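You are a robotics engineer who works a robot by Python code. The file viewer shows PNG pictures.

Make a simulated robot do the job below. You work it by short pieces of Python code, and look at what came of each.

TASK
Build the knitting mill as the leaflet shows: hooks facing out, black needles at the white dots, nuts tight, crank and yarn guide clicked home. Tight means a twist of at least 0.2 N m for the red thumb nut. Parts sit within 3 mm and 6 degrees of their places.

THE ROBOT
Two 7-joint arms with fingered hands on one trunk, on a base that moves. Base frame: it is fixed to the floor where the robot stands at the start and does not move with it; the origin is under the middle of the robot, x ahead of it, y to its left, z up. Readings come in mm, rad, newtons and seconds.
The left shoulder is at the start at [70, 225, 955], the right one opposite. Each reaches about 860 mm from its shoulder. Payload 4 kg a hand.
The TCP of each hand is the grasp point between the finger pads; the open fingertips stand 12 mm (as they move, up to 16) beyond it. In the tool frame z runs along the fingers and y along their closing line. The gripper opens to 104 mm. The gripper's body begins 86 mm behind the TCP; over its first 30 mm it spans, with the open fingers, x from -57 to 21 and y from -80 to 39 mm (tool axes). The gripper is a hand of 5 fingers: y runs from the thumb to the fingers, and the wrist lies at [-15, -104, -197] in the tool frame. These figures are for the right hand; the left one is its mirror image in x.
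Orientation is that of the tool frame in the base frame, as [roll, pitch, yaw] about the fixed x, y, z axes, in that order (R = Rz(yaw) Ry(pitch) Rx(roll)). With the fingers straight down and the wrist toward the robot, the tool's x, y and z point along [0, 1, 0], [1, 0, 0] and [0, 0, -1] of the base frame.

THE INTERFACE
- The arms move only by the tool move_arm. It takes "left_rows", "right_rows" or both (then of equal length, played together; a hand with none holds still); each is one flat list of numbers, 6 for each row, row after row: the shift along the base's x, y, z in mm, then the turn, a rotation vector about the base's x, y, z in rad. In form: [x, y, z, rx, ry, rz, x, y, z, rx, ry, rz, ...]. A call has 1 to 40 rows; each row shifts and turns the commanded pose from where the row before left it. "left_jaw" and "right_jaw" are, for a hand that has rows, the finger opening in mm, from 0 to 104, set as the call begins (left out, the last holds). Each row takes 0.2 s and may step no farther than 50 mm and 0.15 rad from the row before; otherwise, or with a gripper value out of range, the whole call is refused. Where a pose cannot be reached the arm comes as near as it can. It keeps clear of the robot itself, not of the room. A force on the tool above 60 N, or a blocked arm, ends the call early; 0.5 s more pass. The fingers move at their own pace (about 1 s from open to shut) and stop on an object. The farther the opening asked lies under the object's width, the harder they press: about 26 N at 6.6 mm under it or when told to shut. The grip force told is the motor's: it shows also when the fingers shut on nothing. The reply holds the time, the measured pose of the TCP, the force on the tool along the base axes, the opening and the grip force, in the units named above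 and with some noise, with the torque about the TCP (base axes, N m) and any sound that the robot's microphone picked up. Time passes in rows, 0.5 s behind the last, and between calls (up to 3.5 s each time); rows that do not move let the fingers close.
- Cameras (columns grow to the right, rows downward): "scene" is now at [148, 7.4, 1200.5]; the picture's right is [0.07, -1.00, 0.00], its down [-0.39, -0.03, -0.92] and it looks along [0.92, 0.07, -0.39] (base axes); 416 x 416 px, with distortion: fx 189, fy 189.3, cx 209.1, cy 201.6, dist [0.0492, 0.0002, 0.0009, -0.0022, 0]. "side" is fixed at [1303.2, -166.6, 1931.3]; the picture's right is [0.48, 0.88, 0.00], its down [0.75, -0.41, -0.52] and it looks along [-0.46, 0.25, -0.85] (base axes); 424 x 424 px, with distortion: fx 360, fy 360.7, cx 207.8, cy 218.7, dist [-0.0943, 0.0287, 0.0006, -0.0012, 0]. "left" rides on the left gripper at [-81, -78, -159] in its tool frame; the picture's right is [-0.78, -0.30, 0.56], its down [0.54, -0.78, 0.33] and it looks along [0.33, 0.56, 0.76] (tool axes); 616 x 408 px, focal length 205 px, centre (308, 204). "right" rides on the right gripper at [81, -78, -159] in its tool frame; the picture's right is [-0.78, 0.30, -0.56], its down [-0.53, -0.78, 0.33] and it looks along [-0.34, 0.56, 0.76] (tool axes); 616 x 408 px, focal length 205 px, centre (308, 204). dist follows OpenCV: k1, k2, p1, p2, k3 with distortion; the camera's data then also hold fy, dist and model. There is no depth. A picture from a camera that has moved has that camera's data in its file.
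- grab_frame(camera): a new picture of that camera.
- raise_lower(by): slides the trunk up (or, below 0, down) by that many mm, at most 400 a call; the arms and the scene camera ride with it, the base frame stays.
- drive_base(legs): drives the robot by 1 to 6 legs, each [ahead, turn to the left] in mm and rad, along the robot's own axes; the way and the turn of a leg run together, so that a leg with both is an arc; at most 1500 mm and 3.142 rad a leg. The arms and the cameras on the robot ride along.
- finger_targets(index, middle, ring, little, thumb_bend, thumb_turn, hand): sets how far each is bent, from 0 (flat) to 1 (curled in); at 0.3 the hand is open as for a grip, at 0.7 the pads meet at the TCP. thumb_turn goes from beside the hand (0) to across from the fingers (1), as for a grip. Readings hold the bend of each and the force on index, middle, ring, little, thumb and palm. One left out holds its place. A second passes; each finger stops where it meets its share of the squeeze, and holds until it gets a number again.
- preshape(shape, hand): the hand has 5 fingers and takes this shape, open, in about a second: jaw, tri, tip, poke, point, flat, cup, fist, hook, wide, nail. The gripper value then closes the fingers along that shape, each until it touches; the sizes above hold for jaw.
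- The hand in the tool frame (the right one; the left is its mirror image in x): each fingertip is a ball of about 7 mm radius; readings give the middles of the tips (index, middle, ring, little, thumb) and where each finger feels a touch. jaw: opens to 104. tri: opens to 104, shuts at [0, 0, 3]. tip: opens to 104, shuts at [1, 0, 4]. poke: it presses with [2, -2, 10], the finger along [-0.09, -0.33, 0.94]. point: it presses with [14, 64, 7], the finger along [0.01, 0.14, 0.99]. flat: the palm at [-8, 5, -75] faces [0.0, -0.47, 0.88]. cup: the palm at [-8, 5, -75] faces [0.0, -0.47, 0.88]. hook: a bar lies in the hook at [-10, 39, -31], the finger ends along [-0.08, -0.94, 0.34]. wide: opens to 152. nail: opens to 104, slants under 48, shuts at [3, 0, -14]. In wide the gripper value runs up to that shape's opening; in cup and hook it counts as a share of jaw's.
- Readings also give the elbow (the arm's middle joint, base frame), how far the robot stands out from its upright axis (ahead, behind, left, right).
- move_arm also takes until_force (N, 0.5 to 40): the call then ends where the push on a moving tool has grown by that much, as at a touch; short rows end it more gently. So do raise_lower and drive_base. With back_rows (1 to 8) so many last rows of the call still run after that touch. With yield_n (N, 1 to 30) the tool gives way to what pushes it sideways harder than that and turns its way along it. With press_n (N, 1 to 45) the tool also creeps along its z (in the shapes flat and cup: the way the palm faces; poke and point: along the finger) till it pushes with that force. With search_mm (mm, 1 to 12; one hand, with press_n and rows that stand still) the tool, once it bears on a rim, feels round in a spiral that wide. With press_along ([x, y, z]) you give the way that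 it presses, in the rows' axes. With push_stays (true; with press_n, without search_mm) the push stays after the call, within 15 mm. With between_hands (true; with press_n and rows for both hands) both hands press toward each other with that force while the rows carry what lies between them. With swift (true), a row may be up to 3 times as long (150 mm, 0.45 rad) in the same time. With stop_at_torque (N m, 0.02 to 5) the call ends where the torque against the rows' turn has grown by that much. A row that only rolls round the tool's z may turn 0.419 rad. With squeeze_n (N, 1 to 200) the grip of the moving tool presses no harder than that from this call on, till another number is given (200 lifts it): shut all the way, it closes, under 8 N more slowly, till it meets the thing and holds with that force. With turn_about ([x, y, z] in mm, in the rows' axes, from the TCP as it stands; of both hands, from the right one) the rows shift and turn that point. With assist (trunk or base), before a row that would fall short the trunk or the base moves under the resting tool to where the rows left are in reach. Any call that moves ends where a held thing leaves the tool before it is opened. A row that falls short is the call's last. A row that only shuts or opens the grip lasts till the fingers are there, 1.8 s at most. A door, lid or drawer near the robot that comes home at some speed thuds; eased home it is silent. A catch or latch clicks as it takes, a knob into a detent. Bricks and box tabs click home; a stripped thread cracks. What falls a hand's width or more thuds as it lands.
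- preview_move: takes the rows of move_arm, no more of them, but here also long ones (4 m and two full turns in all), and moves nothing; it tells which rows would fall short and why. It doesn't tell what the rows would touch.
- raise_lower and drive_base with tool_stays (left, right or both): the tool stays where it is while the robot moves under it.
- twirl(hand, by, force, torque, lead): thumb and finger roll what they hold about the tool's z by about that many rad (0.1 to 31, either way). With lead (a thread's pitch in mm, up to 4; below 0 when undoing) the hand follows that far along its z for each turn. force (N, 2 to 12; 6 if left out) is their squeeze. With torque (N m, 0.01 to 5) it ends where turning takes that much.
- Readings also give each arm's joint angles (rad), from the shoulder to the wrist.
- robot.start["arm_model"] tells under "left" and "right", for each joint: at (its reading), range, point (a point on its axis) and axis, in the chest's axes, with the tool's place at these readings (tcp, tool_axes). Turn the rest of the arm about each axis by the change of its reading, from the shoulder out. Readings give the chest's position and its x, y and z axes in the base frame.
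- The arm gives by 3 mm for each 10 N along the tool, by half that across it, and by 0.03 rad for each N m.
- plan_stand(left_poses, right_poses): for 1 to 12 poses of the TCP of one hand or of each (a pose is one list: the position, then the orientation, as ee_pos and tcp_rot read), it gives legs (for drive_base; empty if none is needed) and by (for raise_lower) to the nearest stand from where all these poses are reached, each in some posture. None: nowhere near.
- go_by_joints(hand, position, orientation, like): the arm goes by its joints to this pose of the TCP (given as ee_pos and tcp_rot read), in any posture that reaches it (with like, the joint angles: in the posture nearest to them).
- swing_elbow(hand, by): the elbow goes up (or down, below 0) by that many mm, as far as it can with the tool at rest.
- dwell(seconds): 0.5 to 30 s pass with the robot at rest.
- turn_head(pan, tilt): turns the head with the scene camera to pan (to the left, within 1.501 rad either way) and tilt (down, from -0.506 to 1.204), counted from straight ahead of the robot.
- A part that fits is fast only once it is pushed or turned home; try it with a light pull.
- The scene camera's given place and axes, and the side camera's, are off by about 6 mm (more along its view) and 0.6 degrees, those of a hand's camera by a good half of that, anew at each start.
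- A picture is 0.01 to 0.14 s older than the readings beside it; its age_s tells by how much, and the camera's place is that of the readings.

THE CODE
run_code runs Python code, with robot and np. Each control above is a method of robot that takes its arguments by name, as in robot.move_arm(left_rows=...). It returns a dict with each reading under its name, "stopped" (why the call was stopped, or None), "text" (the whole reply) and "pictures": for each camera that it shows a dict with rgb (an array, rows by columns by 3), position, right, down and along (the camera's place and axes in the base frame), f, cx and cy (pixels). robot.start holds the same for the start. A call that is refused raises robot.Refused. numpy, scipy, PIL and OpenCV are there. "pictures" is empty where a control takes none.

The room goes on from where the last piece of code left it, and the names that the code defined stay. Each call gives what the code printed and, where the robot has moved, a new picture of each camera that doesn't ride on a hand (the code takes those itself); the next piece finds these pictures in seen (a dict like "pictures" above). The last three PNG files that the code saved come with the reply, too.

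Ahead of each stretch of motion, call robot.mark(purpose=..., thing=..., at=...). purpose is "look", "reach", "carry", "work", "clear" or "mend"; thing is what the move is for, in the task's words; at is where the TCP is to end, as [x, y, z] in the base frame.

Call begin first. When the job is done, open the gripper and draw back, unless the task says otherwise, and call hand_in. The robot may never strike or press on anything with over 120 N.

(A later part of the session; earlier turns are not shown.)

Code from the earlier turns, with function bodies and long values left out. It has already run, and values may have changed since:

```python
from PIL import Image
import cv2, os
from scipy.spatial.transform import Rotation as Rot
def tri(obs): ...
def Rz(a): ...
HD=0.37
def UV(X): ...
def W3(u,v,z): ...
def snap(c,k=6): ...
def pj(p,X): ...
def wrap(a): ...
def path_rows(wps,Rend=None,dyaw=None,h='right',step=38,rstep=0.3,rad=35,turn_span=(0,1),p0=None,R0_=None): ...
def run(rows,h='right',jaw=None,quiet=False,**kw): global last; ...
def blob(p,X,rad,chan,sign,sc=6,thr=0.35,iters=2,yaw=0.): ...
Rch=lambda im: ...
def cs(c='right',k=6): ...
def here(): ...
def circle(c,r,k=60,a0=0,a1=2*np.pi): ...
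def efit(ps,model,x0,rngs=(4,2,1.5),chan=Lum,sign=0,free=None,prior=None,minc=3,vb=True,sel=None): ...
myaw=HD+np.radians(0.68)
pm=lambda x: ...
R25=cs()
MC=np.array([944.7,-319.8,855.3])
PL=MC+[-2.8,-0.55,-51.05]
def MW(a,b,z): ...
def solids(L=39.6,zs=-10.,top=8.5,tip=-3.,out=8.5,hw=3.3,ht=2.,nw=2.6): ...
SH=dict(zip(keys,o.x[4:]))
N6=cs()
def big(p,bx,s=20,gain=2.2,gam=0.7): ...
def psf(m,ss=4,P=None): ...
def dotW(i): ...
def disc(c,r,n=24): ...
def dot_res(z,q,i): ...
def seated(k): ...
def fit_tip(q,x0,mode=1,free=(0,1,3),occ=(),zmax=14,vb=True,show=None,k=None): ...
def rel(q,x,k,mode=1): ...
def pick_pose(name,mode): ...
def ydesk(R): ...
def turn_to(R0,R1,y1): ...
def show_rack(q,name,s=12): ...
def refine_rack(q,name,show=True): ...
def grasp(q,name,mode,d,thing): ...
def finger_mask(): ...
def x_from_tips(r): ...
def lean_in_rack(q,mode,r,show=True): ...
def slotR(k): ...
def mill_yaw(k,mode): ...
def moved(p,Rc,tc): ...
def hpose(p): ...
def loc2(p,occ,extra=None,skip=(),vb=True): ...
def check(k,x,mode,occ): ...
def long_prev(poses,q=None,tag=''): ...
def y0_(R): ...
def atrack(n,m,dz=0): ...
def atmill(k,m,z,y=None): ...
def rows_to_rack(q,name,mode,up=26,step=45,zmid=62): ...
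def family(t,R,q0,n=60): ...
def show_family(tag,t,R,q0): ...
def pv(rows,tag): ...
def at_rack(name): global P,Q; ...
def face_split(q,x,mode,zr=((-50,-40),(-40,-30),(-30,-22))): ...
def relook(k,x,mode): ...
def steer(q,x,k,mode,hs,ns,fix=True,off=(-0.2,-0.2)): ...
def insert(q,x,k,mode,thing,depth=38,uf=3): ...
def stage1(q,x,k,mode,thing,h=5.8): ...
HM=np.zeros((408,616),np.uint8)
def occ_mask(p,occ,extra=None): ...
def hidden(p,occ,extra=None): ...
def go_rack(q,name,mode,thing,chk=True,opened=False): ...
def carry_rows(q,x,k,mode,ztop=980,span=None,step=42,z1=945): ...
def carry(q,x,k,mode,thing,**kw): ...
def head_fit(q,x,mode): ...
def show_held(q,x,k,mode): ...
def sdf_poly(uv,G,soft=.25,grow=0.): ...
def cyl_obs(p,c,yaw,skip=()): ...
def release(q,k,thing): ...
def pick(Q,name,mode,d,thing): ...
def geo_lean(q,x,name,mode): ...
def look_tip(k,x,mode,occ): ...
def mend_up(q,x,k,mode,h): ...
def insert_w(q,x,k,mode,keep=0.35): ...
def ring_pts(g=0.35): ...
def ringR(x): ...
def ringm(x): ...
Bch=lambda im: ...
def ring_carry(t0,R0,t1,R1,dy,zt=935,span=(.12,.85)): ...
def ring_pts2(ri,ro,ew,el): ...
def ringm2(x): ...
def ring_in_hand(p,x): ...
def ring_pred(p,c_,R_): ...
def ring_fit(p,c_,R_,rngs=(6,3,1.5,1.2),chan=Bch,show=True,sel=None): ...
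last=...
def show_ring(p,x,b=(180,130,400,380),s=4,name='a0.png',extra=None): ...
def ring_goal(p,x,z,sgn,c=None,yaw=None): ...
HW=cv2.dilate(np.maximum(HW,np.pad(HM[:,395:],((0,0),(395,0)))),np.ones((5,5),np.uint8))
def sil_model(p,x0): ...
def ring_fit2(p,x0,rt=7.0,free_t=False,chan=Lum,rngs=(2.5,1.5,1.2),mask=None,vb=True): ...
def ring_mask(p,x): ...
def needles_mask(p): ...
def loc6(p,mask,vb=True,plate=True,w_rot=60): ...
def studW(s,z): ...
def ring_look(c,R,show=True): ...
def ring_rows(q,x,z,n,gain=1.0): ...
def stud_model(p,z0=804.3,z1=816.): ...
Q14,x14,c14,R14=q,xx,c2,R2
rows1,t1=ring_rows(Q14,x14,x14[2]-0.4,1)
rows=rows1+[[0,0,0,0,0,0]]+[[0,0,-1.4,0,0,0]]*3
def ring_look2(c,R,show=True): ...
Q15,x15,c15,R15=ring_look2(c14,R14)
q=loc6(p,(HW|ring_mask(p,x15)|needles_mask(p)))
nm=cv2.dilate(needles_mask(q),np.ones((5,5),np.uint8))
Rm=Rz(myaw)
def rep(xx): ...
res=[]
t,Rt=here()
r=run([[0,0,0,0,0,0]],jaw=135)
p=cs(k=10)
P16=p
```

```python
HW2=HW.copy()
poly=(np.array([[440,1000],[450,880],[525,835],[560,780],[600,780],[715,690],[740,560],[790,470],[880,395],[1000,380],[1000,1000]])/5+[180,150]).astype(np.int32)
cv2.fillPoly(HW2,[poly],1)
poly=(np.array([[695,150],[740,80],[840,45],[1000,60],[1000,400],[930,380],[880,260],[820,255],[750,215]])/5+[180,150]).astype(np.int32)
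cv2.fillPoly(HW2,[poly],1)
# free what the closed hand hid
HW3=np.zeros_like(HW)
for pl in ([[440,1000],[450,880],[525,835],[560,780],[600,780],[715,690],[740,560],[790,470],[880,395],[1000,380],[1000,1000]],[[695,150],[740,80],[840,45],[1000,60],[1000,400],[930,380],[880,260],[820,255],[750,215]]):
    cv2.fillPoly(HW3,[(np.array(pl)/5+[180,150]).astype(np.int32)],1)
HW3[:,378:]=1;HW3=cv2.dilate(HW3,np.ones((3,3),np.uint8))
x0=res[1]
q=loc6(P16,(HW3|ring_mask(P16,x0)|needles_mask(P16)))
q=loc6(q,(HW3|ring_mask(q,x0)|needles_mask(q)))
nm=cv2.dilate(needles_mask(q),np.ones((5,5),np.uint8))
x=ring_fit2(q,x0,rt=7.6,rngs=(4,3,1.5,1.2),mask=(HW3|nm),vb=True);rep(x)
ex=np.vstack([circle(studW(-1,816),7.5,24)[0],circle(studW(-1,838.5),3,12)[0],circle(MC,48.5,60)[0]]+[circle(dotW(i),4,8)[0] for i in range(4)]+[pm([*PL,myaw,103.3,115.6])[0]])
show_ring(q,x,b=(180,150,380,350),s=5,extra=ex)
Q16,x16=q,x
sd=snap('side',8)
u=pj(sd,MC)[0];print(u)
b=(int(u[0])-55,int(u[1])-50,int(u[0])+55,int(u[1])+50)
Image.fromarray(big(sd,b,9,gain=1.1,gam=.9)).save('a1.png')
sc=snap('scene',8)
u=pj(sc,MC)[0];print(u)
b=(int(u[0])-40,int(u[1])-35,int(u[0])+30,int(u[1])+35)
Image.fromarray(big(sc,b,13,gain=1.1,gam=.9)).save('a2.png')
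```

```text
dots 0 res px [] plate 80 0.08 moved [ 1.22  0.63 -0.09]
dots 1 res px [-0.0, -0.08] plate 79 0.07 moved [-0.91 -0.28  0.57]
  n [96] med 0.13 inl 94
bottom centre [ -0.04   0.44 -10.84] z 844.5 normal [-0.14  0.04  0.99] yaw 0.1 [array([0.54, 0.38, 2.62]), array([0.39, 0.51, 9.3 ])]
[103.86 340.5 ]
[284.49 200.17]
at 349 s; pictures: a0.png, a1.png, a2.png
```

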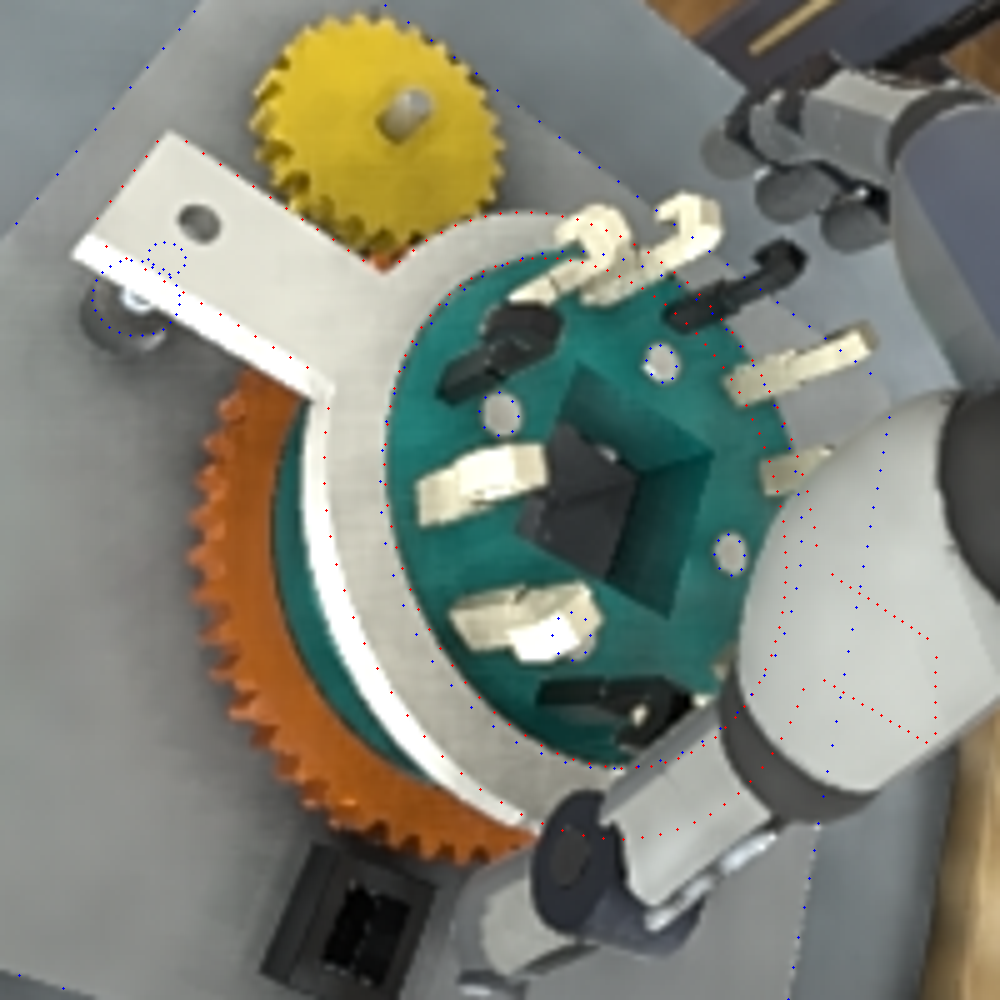

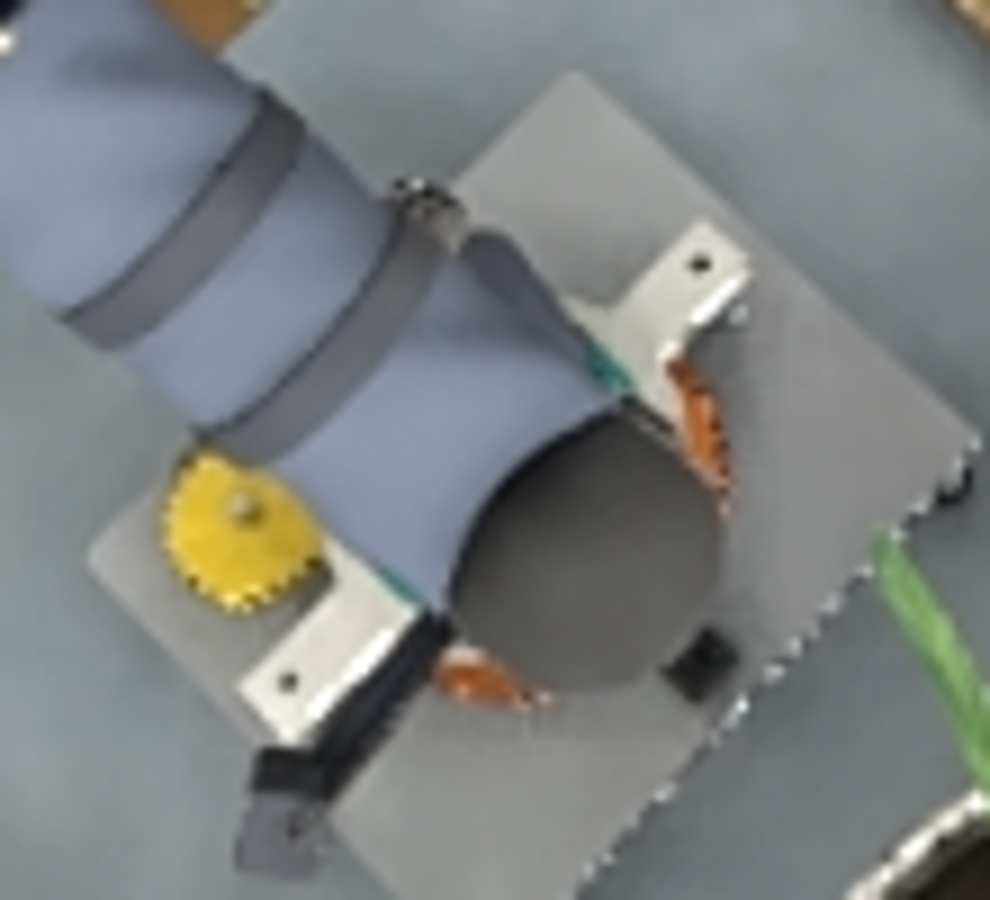

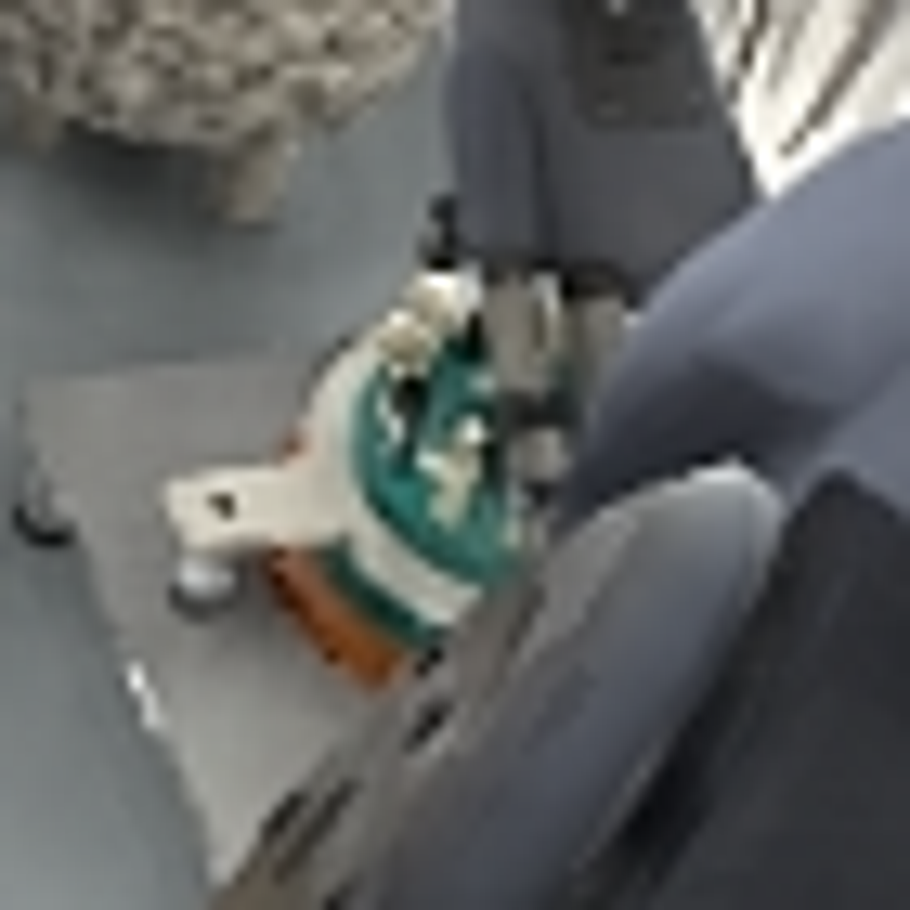

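```python
t,Rt=hpose(Q16)
print(t,(t-MC)@Rm, 'tool axes in mill',(Rm.T@Rt).round(3))
b=(255,200,400,360);s=7
im=big(Q16,b,s,gain=1.1,gam=.9)
for z in range(0,-101,-10):
    for y in range(-90,-19,10):
        u,v=(pj(Q16,t+Rt@np.array([0.7,y,z]))[0]-b[:2]+.5)*s-.5
        cv2.circle(im,(int(u),int(v)),2,(255,0,0),-1)
        if z%20==0 and y%20==0: cv2.putText(im,f'{y},{z}',(int(u)+3,int(v)),cv2.FONT_HERSHEY_SIMPLEX,.4,(255,255,0),1)
u,v=(pj(Q16,t+Rt@np.array([0.7,-74.4,-7.2]))[0]-b[:2]+.5)*s-.5;cv2.circle(im,(int(u),int(v)),4,(0,255,0),-1)
Image.fromarray(im).save('a0.png')
oo,RR=seated(0);print((oo-MC)@Rm,(Rm.T@RR).round(2))
for V in solids(L=26.2,**SH): 
    W=(oo+V@RR.T-MC)@Rm;print(W.min(0).round(1),W.max(0).round(1))
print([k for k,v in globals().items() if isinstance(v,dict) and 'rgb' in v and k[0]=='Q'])
```

```text
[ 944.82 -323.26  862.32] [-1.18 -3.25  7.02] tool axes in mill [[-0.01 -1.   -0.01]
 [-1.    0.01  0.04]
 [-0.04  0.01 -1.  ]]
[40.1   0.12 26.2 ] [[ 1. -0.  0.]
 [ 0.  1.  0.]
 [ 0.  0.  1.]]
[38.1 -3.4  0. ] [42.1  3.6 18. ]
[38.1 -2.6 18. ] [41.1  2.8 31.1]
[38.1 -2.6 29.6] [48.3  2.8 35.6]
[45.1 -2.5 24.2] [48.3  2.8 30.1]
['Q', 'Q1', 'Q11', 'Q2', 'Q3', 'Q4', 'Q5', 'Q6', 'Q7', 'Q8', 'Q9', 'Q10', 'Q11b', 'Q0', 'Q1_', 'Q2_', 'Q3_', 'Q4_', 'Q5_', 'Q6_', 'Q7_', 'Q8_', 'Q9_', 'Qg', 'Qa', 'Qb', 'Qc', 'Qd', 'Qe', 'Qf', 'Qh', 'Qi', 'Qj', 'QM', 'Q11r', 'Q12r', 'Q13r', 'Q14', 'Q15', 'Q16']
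at 349 s; pictures: a0.png
```

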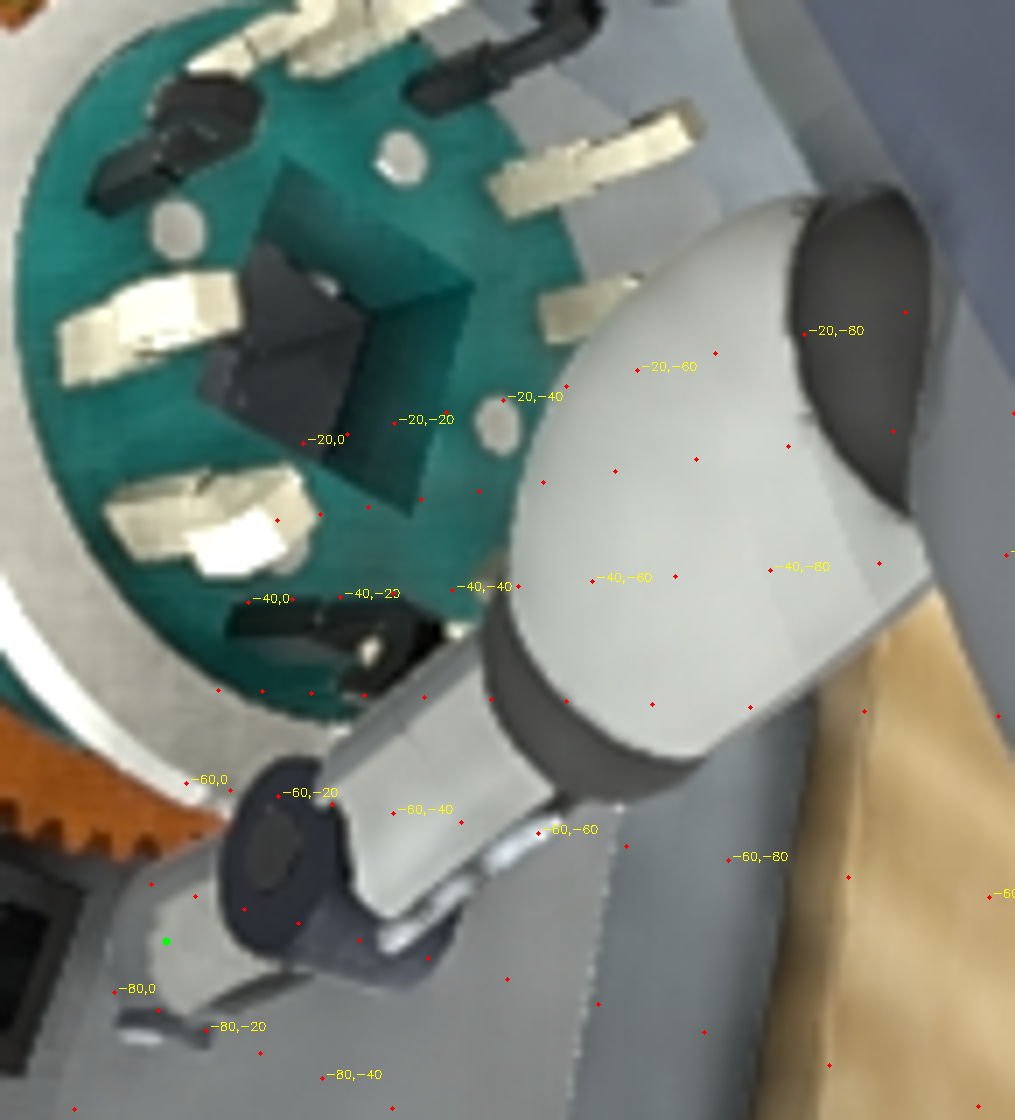

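```python
names=[k for k,v in globals().items() if isinstance(v,dict) and 'rgb' in v and v['rgb'].shape[1]==616]
L=[]
for n in names:
    p_=globals()[n]
    for s_ in (1,-1):
        X=studW(s_,830);d=X-p_['position'];zc=d@p_['along']
        if zc<20: continue
        u=pj(p_,X)[0]
        if 20<u[0]<596 and 20<u[1]<388 and np.linalg.norm(d)<260: L.append((zc,n,s_,u,np.degrees(np.arccos(-d[2]/np.linalg.norm(d)))))
L.sort(key=lambda e:e[0]);tiles=[]
for zc,n,s_,u,ang in L[:24]:
    p_=globals()[n]
    if 'f32' not in p_: continue
    b=(int(u[0])-20,int(u[1])-20,int(u[0])+20,int(u[1])+20);im=big(p_,b,5,gain=1.0,gam=1.1).copy()
    cv2.putText(im,f'{n} {s_} {zc:.0f} {ang:.0f}',(2,12),cv2.FONT_HERSHEY_SIMPLEX,.45,(255,0,0),1);tiles.append(im)
while len(tiles)%6: tiles.append(np.zeros_like(tiles[0]))
Image.fromarray(np.vstack([np.hstack(tiles[i:i+6]) for i in range(0,len(tiles),6)])).save('a0.png')
print(len(L))
```

```text
43
at 349 s; pictures: a0.png
```

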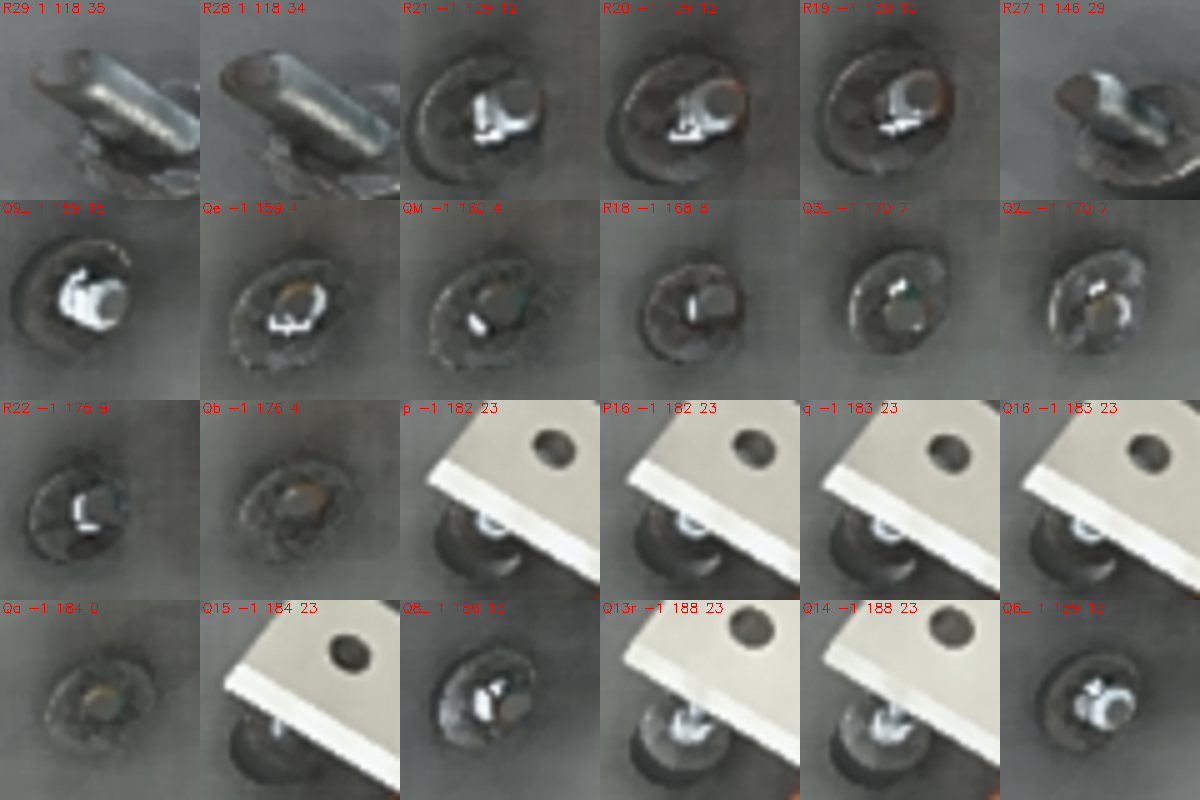

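```python
t,Rt=hpose(Q16);tt=np.array([0.7,-74.4,-7.2]);eB_=Rm[:,1]
R1=Rot.from_rotvec(0.25*eB_).as_matrix()@Rt
az=np.radians(-14);tip1=MW(61*np.cos(az),61*np.sin(az),872.5)
t1=tip1-R1@tt
rows=path_rows([t1],R1,p0=t,R0_=Rt,step=10,rstep=0.1)
print(np.round(rows,2),t1,t+Rt@tt)
pv(rows+[[0,0,-10,0,0,0]],'tap')
```

```text
[[-1.43 -2.4   3.75 -0.02  0.04 -0.  ]
 [-2.87 -4.79  7.5  -0.03  0.08 -0.  ]
 [-2.87 -4.79  7.5  -0.03  0.08 -0.  ]
 [-1.43 -2.4   3.75 -0.02  0.04 -0.  ]] [ 936.21 -337.64  884.83] [1014.44 -296.77  868.61]
tap 5 every row is in reach
at 349 s; pictures: scene, side
```

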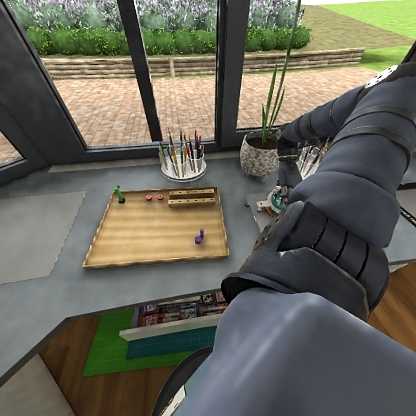

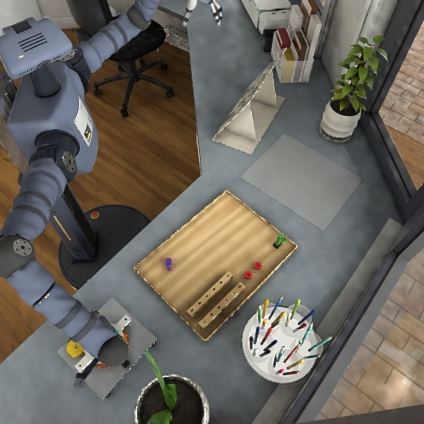

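```python
robot.mark(purpose='reach',thing='clamp ring',at=[float(v) for v in t1])
r=run(rows)
robot.mark(purpose='work',thing='clamp ring',at=[float(t1[0]),float(t1[1]),float(t1[2]-10)])
r=run([[0,0,-3.4,0,0,0]]*3,until_force=8)
print(r.get('right_touch'),r['right_finger forces'],[l for l in r['text'].split('\n') if 'sound' in l.lower() or 'heard' in l.lower()])
P17=cs(k=10)
Image.fromarray(big(P17,(150,120,400,380),4,gain=1.1,gam=.9)).save('a1.png')
```

```text
t=350.2 stopped=None
 right: pos [ 938.  -336.3  885. ] rot [2.876, 0.047, -1.205] F [-0.9  0.2 -0.7] T [ 0.01 -0.03 -0.01] gap 133.9 grip 0.1 ff [0.1, 0.1, 0.0, 0.0, 0.0, 0.0] q [ 0.23  1.76 -1.01  1.11 -0.91  1.92  0.01] elbow [ 825.8 -367.4 1203.8]
  > right joints allow a turn about the tool's z of: [4.014, -2.793]
t=351.3 stopped=None
 right: pos [ 937.2 -337.3  874.5] rot [2.876, 0.047, -1.205] F [ 0.4  0.3 -0.3] T [-0.03  0.    0.  ] gap 133.9 grip 0.1 ff [0.0, 0.0, 0.0, 0.0, 0.0, 0.0] q [ 0.22  1.74 -1.01  1.1  -0.92  1.9   0.01] elbow [ 826.1 -367.2 1197.3]
  > right joints allow a turn about the tool's z of: [6.283, -2.793]
None [0.0, 0.0, 0.0, 0.0, 0.0, 0.0] []
at 351 s; pictures: scene, side, a1.png
```

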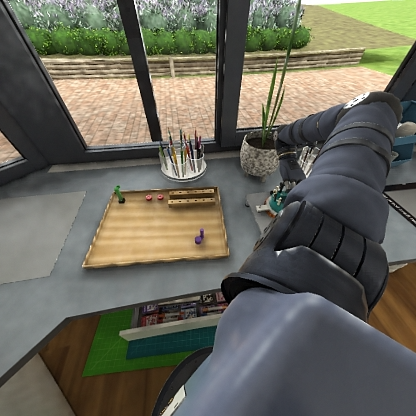

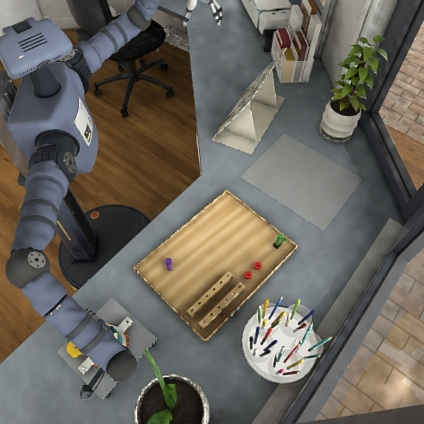

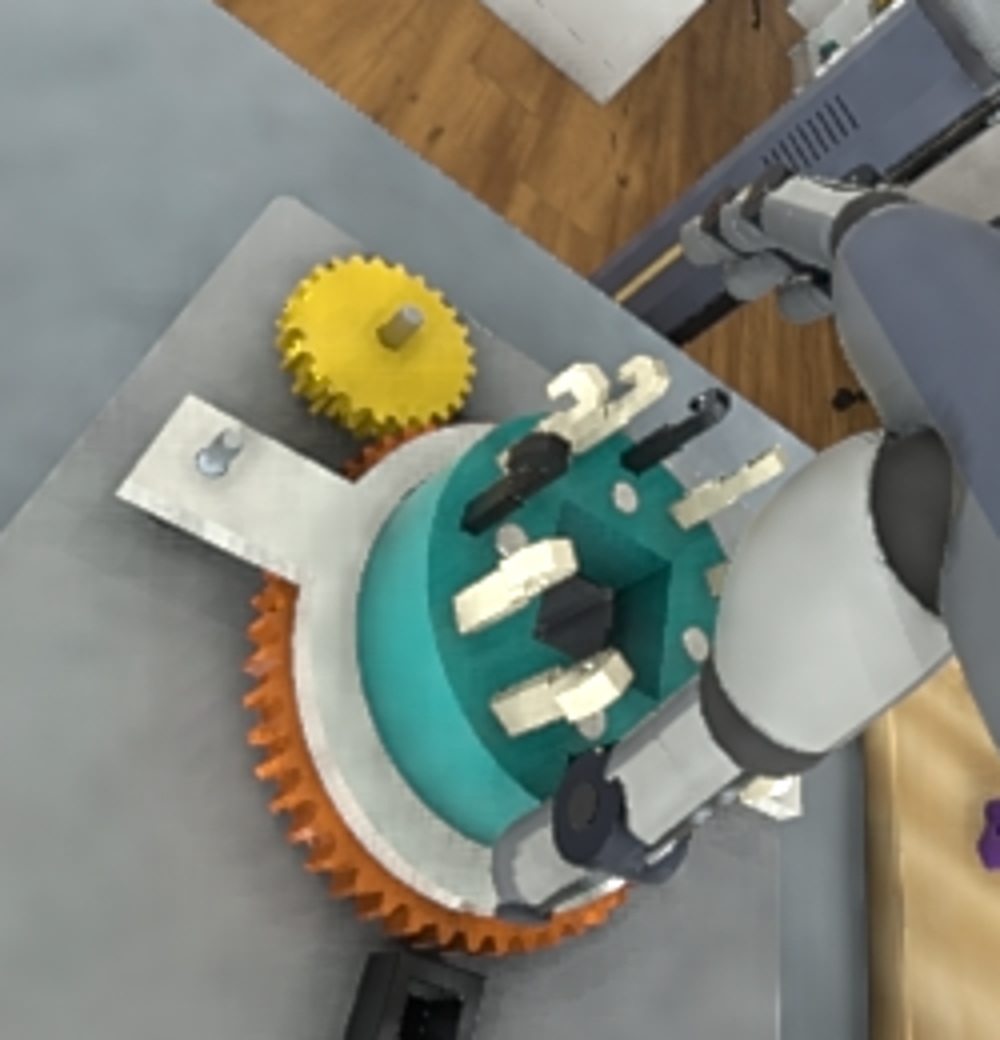

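```python
x0=np.array([*MW(-0.4,0,823.5),myaw+np.pi/2,0,0.])
def cyl_mask(p):
    m=np.zeros((408,616),np.uint8);V=np.vstack([circle(MC,48.8,40)[0],circle([MC[0],MC[1],823],48.8,40)[0]])
    cv2.fillConvexPoly(m,cv2.convexHull(np.round(pj(p,V)).astype(np.int32)),1);return m
q=loc6(P17,(HW3|needles_mask(P17)));q=loc6(q,(HW3|needles_mask(q)))
mk=cv2.dilate(HW3|needles_mask(q)|cyl_mask(q),np.ones((3,3),np.uint8))
x=ring_fit2(q,x0,rt=7.6,rngs=(4,3,1.5,1.2),mask=mk,vb=True);rep(x);print(x)
ex=np.vstack([circle(studW(-1,823.5),3,12)[0],circle(studW(-1,838.5),2,12)[0],circle(MC,48.5,60)[0]]+[circle(dotW(i),4,8)[0] for i in range(4)]+[pm([*PL,myaw,103.3,115.6])[0]])
show_ring(q,x,b=(170,170,370,370),s=5,extra=ex)
Q17,x17=q,x
b=(185,215,225,255);im=big(q,b,20,gain=1.0,gam=1.1).copy()
for X in (circle(studW(-1,823.5),3,12)[0],circle(studW(-1,838.5),2,12)[0]):
    for u,v in (pj(q,X)-b[:2]+.5)*20-.5: cv2.circle(im,(int(u),int(v)),2,(255,0,0),-1)
Image.fromarray(im).save('a1.png')
sd=snap('side',8);u=pj(sd,MC)[0]
b=(int(u[0])-55,int(u[1])-50,int(u[0])+55,int(u[1])+50)
Image.fromarray(big(sd,b,9,gain=1.1,gam=.9)).save('a2.png')
```

```text
dots 1 res px [-0.01, -0.1] plate 59 0.12 moved [0.03 0.75 0.83]
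dots 1 res px [-0.02, -0.09] plate 59 0.12 moved [-0.08  0.02  0.05]
  n [62] med 0.06 inl 62
bottom centre [ -0.19   0.06 -38.16] z 817.1 normal [0.   0.03 1.  ] yaw 0.45 [array([ -0.41,   0.02, -23.78]), array([  1.03,   0.09, -18.95])]
[ 944.45 -319.62  824.54    1.96    0.      0.03    7.6 ]
at 351 s; pictures: a0.png, a1.png, a2.png
```

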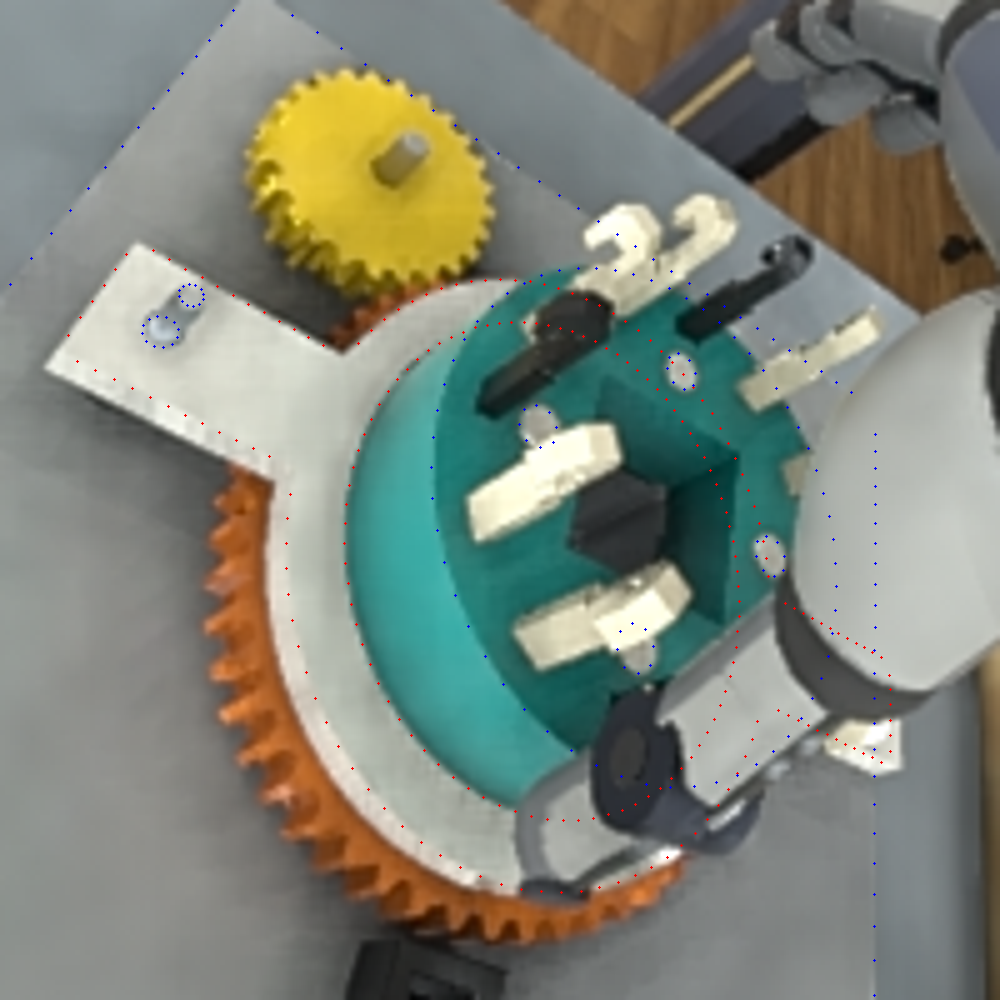

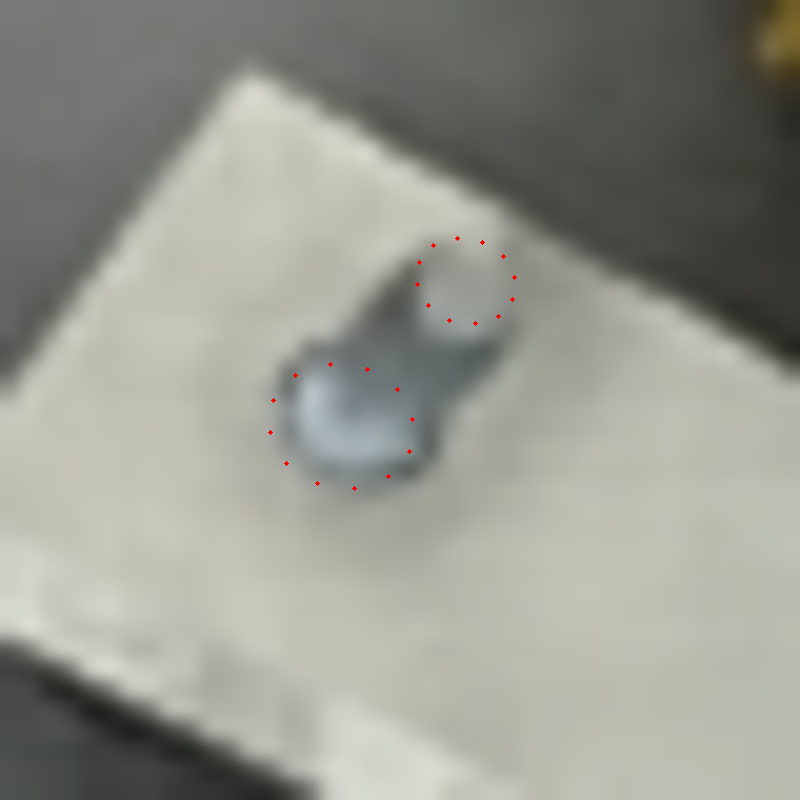

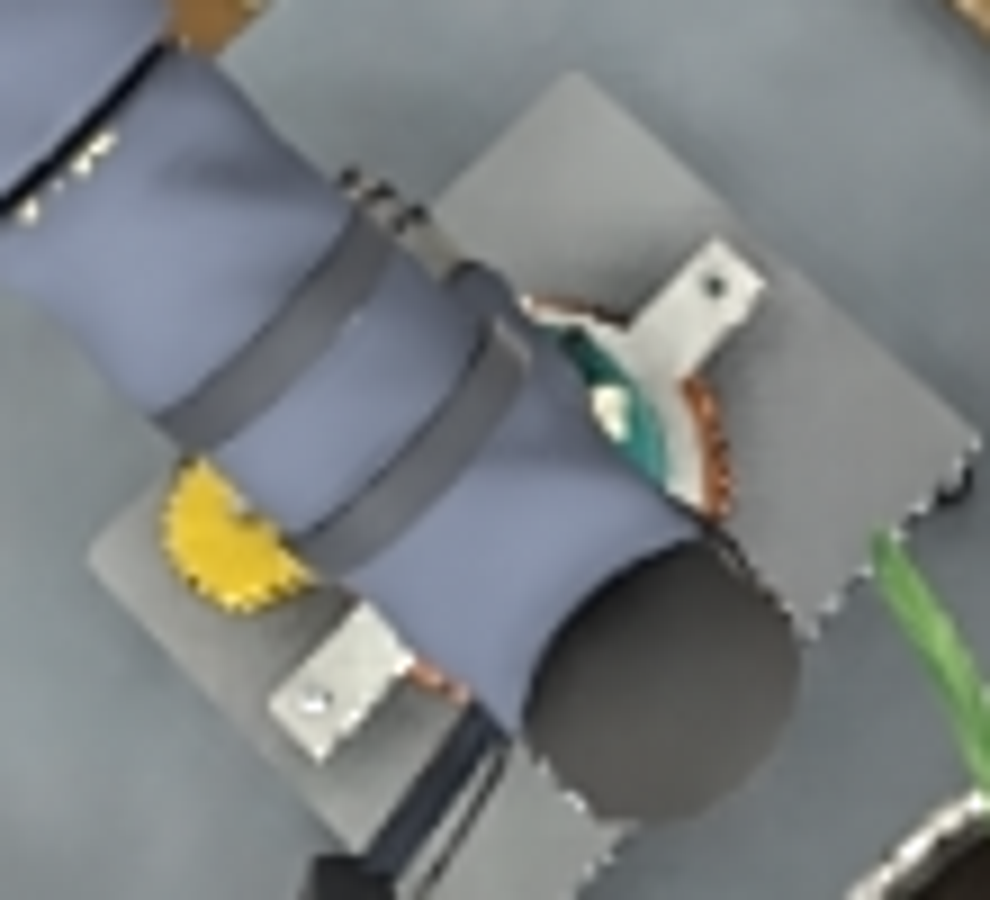

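```python
names=[k for k,v in globals().items() if isinstance(v,dict) and 'rgb' in v and v['rgb'].shape[1]==616 and 'f32' in v]
def tiles_of(X,maxd=330,n=12,half=28,s=5,name='a0.png',cols=4):
    L=[];seenp=[]
    for n_ in names:
        p_=globals()[n_];d=X-p_['position'];zc=d@p_['along']
        if zc<20 or any(np.linalg.norm(p_['position']-s_)<4 for s_ in seenp): continue
        u=pj(p_,X)[0]
        if 15<u[0]<600 and 15<u[1]<393 and np.linalg.norm(d)<maxd and not HM[int(u[1]),int(u[0])]:
            L.append((zc,n_,u,np.degrees(np.arccos(-d[2]/np.linalg.norm(d)))));seenp.append(p_['position'])
    L.sort(key=lambda e:e[0]);T=[]
    for zc,n_,u,ang in L[:n]:
        p_=globals()[n_];b=(int(u[0])-half,int(u[1])-half,int(u[0])+half,int(u[1])+half);im=big(p_,b,s,gain=1.2,gam=.8).copy()
        cv2.putText(im,f'{n_} {zc:.0f} {ang:.0f}',(2,12),cv2.FONT_HERSHEY_SIMPLEX,.45,(0,0,255),1);T.append(im)
    while len(T)%cols: T.append(np.zeros_like(T[0]))
    Image.fromarray(np.vstack([np.hstack(T[i:i+cols]) for i in range(0,len(T),cols)])).save(name);return [e[1] for e in L]
print(tiles_of(W3(942,-162,765),400,name='a0.png'))
print(tiles_of(W3(953,0,805),520,half=40,s=4,name='a1.png',n=8))
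print(tiles_of(W3(707,-310,778),400,half=40,s=4,name='a2.png',n=8))
```

```text
['R25', 'N2', 'R24', 'N1', 'R23', 'Q5_', 'Q4_', 'N6', 'N5']
['R25', 'R24', 'R23', 'Q5_', 'Q4_', 'Qg', 'Q', 'N6', 'N5', 'Q11', 'R7', 'R6']
['R16', 'N5', 'Q11', 'R7', 'R6']
at 351 s; pictures: a0.png, a1.png, a2.png
```

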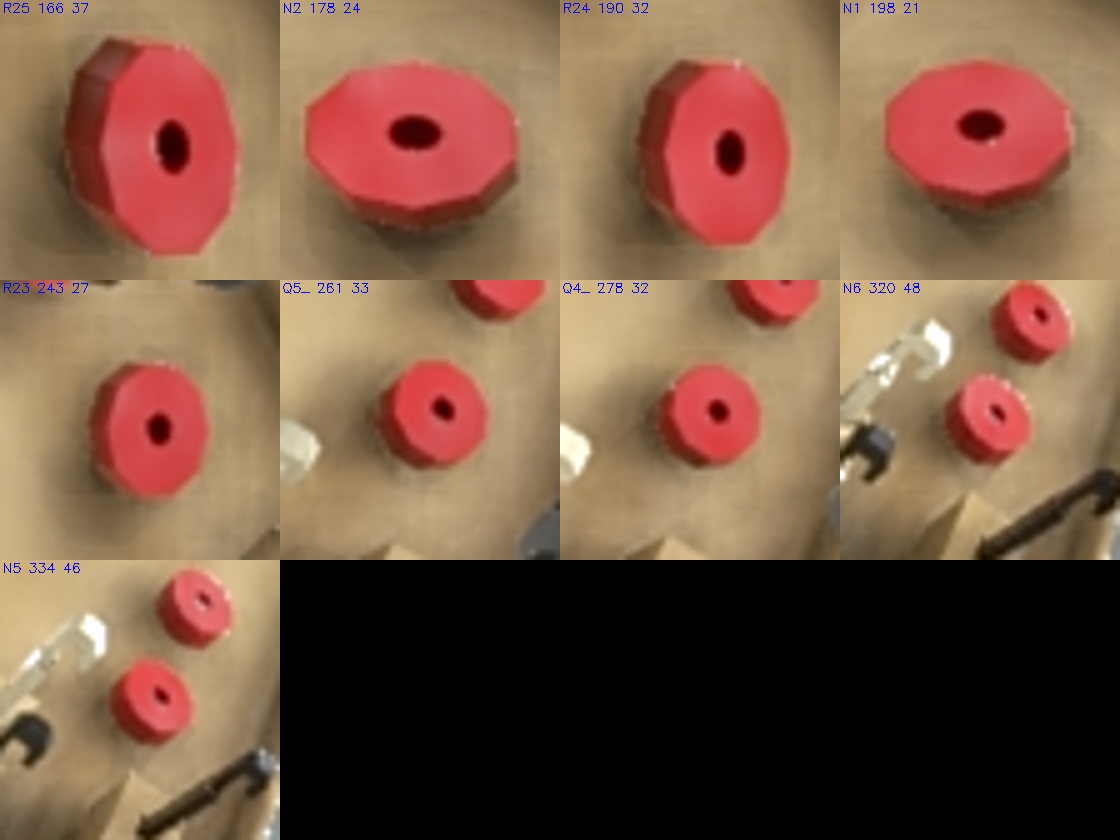

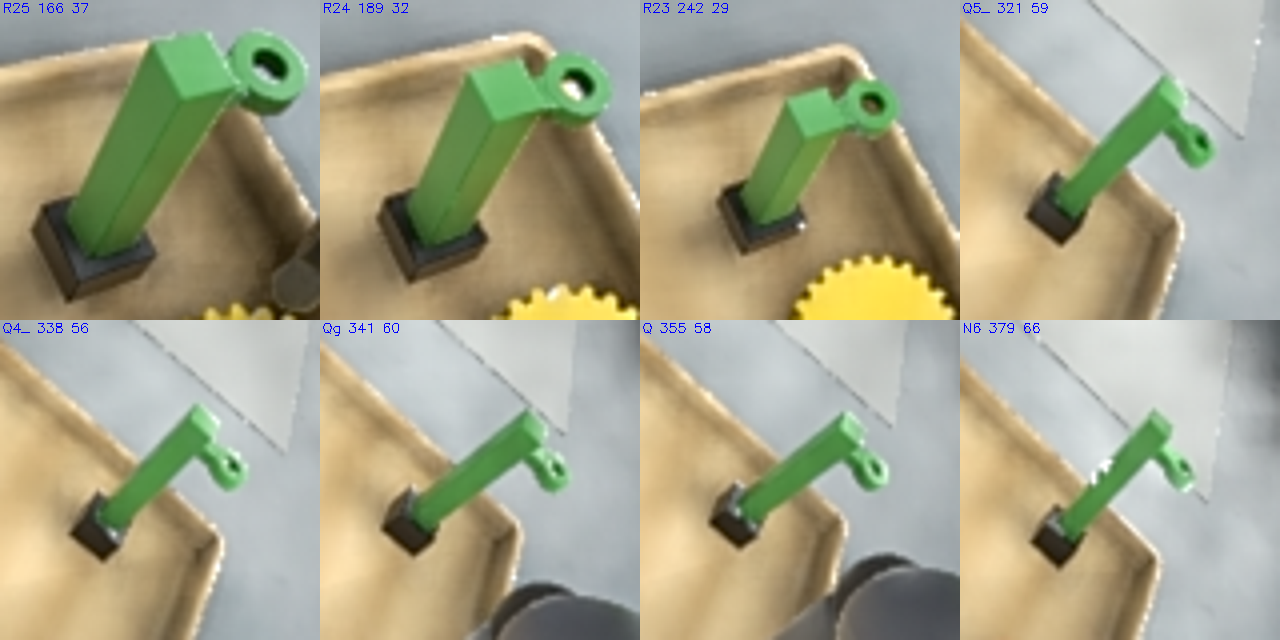

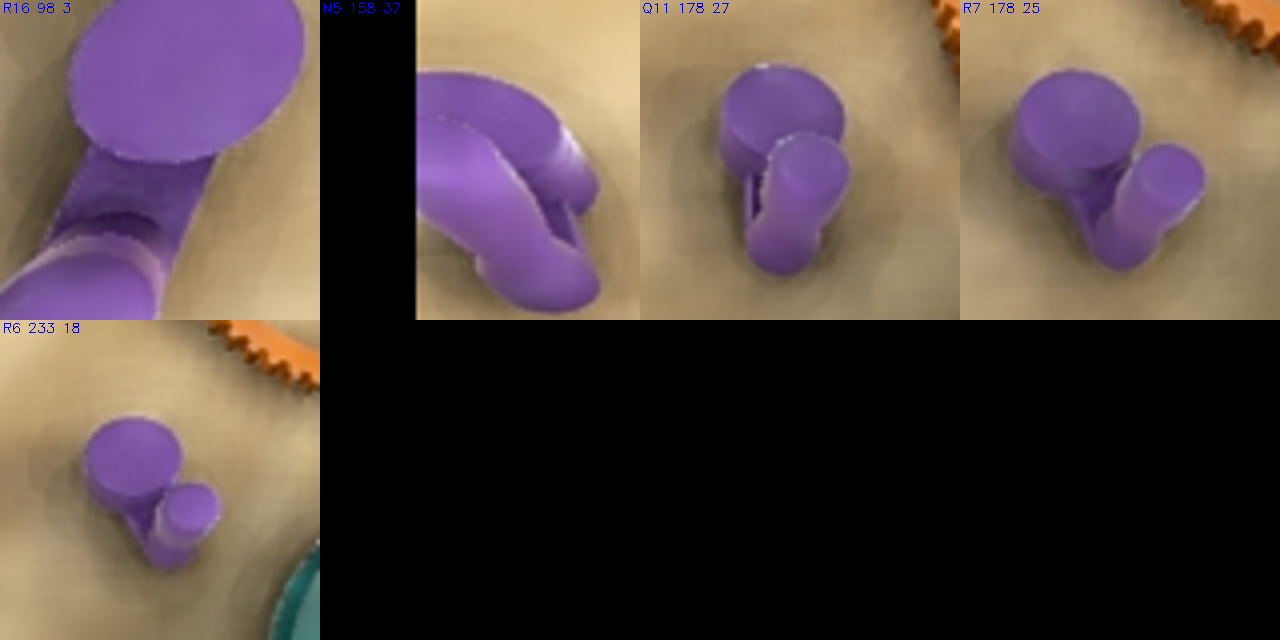

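```python
RED=lambda f:f[...,0]-f[...,1]
def nutR(x): return Rot.from_rotvec([x[6],x[7],0]).as_matrix()@Rz(x[3])
def nut_model(p,x0):
    """silhouette of the prism: far top edges, near bottom edges, and the hole; x = top centre, yaw of a face normal, apothem, height, tilts"""
    R0=nutR(x0);a=np.arange(10)*np.pi/5;N=np.column_stack([np.cos(a),np.sin(a),0*a]);T=np.column_stack([-np.sin(a),np.cos(a),0*a])
    v=p['position']-(x0[:3]+x0[4]*N@R0.T);front=np.sum(v*(N@R0.T),1)>0
    def m(x):
        R=nutR(x);X=[];Nn=[]
        for k in range(10):
            for s in (-.55,0,.55):
                X.append(x[:3]+R@(x[4]*N[k]+s*x[4]*np.tan(np.pi/10)*T[k]+[0,0,-x[5] if front[k] else 0]));Nn.append(R@N[k])
        return np.array(X),np.array(Nn)
    return m
def nut_fit(p,x0,free=(0,1,3),mask=None,rngs=(3,1.5,1.2),prior=None,vb=True):
    x=np.array(x0,float);sel=None if mask is None else (lambda j,i,u: not mask[int(round(u[1])),int(round(u[0]))])
    for rg in rngs: x=efit([p],nut_model(p,x),x,rngs=(rg,),chan=RED,sign=-1,free=list(free),sel=sel,prior=prior,vb=vb and rg==rngs[-1])
    return x
def hole_of(p,x): return blob(p,x[:3],5.5,Rch,-1)[0]
for uv in ((942,-162),(946.3,-111)):
  for n in ['R25','R24','N2','N1','R23','Q5_','Q4_']:
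    p_=globals()[n];X=W3(*uv,771.5);u=pj(p_,X)[0]
    if not(25<u[0]<590 and 25<u[1]<385) or HM[int(u[1]),int(u[0])]: continue
    h,pk=blob(p_,X,8,Rch,-1);h,pk=blob(p_,h,5.5,Rch,-1);best=None
    for y0 in (0,0.21,0.42):
        x=nut_fit(p_,[*h,y0,13,14,0,0],free=(3,4,5),vb=False)
        x=nut_fit(p_,x,free=(0,1,3,4,5),vb=False,rngs=(1.2,))
        print(n,np.round(UV(h),1),(x[:2]-h[:2]).round(2),'yaw',(np.degrees(x[3]-HD)%36).round(1),'ap',x[4].round(2),'h',x[5].round(2)) if y0==0.21 else None
```

```text
R25 [ 943.  -161.8  771.5] [-0.25  0.09] yaw 13.3 ap 12.9 h 9.71
R24 [ 943.2 -163.5  771.5] [-0.16  0.02] yaw 15.3 ap 12.9 h 10.11
N2 [ 941.2 -162.1  771.5] [-0.    0.11] yaw 14.3 ap 12.68 h 11.14
N1 [ 942.9 -161.5  771.5] [-0.12 -0.07] yaw 19.0 ap 13.01 h 1.14
R23 [ 942.6 -162.5  771.5] [-0.    0.05] yaw 14.1 ap 12.77 h 1.28
Q5_ [ 942.3 -159.4  771.5] [-0.03 -0.06] yaw 20.1 ap 12.78 h 10.4
Q4_ [ 942.  -159.5  771.5] [-0.1  -0.16] yaw 22.7 ap 12.92 h 0.8
R25 [ 950.4 -105.2  771.5] [  79.86 -105.3 ] yaw 17.7 ap 108.66 h 439.57
R24 [ 947.2 -112.2  771.5] [-0.24 -0.25] yaw 21.2 ap 13.65 h 6.88
N2 [ 944.9 -112.2  771.5] [-0.05 -0.  ] yaw 13.9 ap 12.77 h 10.4
N1 [ 946.8 -111.1  771.5] [-0.08 -0.11] yaw 14.4 ap 12.93 h 10.19
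R23 [ 941.4 -114.1  771.5] [  48.92 -154.28] yaw 32.6 ap 143.65 h 14.0
Q5_ [ 946.2 -108.8  771.5] [-0.03 -0.19] yaw 19.0 ap 12.55 h 9.88
Q4_ [ 945.7 -108.9  771.5] [ 0.03 -0.64] yaw 25.8 ap 12.83 h 0.71
at 351 s; pictures: none, as the robot has not moved
```

```python
for uv in ((942,-162),(946.3,-111)):
  ob=[]
  for n in ['R25','R24','N2','N1','R23','Q5_','Q4_','N6','N5']:
    p_=globals()[n];X=W3(*uv,771.5);u=pj(p_,X)[0]
    if not(25<u[0]<590 and 25<u[1]<385) or HM[int(u[1]),int(u[0])]: continue
    if uv[1]>-120 and n in('R25','R23'): continue
    h,pk=blob(p_,X,8,Rch,-1);h,pk=blob(p_,h,5.5,Rch,-1);ob.append((p_,*pj(p_,h)[0]));d=p_['position']-h;print(n,np.round(UV(h),1),np.round(UV(p_['position']),0))
  X,r_=tri(ob);print(np.round(UV(X),1),r_)
b=lambda p_,X,hf:(lambda u:(int(u[0])-hf,int(u[1])-hf,int(u[0])+hf,int(u[1])+hf))(pj(p_,X)[0])
Image.fromarray(np.hstack([big(N6,b(N6,W3(942,-162,765),16),16,gain=1.3,gam=.7),big(R25,b(R25,W3(942,-162,765),32),8,gain=1.3,gam=.7)])).save('a0.png')
sc=snap('scene',12);Image.fromarray(big(sc,b(sc,W3(944,-136,765),18),26,gain=1.1,gam=.9)).save('a1.png')
```

```text
R25 [ 943.  -161.8  771.5] [867. -54. 939.]
R24 [ 943.2 -163.5  771.5] [869. -58. 969.]
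N2 [ 941.2 -162.1  771.5] [ 873. -234.  986.]
N1 [ 942.9 -161.5  771.5] [ 872. -227. 1009.]
R23 [ 942.6 -162.5  771.5] [ 854.  -66. 1022.]
Q5_ [ 942.3 -159.4  771.5] [ 864. -284.  986.]
Q4_ [ 942.  -159.5  771.5] [ 865. -288. 1005.]
N6 [ 941.3 -161.1  771.5] [ 852. -386.  986.]
N5 [ 943.7 -160.7  771.5] [ 856. -391. 1002.]
[ 941.9 -161.7  773.1] [0.9, 1.0, 1.4, 0.6, 0.2, 1.2, 1.3, 1.2, 1.4]
R24 [ 947.2 -112.2  771.5] [869. -58. 969.]
N2 [ 944.9 -112.2  771.5] [ 873. -234.  986.]
N1 [ 946.8 -111.1  771.5] [ 872. -227. 1009.]
Q5_ [ 946.2 -108.8  771.5] [ 864. -284.  986.]
Q4_ [ 945.7 -108.9  771.5] [ 865. -288. 1005.]
N6 [ 945.2 -111.1  771.5] [ 852. -386.  986.]
N5 [ 947.2 -110.   771.5] [ 856. -391. 1002.]
[ 945.6 -111.6  773.1] [0.9, 1.6, 0.7, 1.2, 1.4, 1.2, 1.0]
at 351 s; pictures: a0.png, a1.png
```

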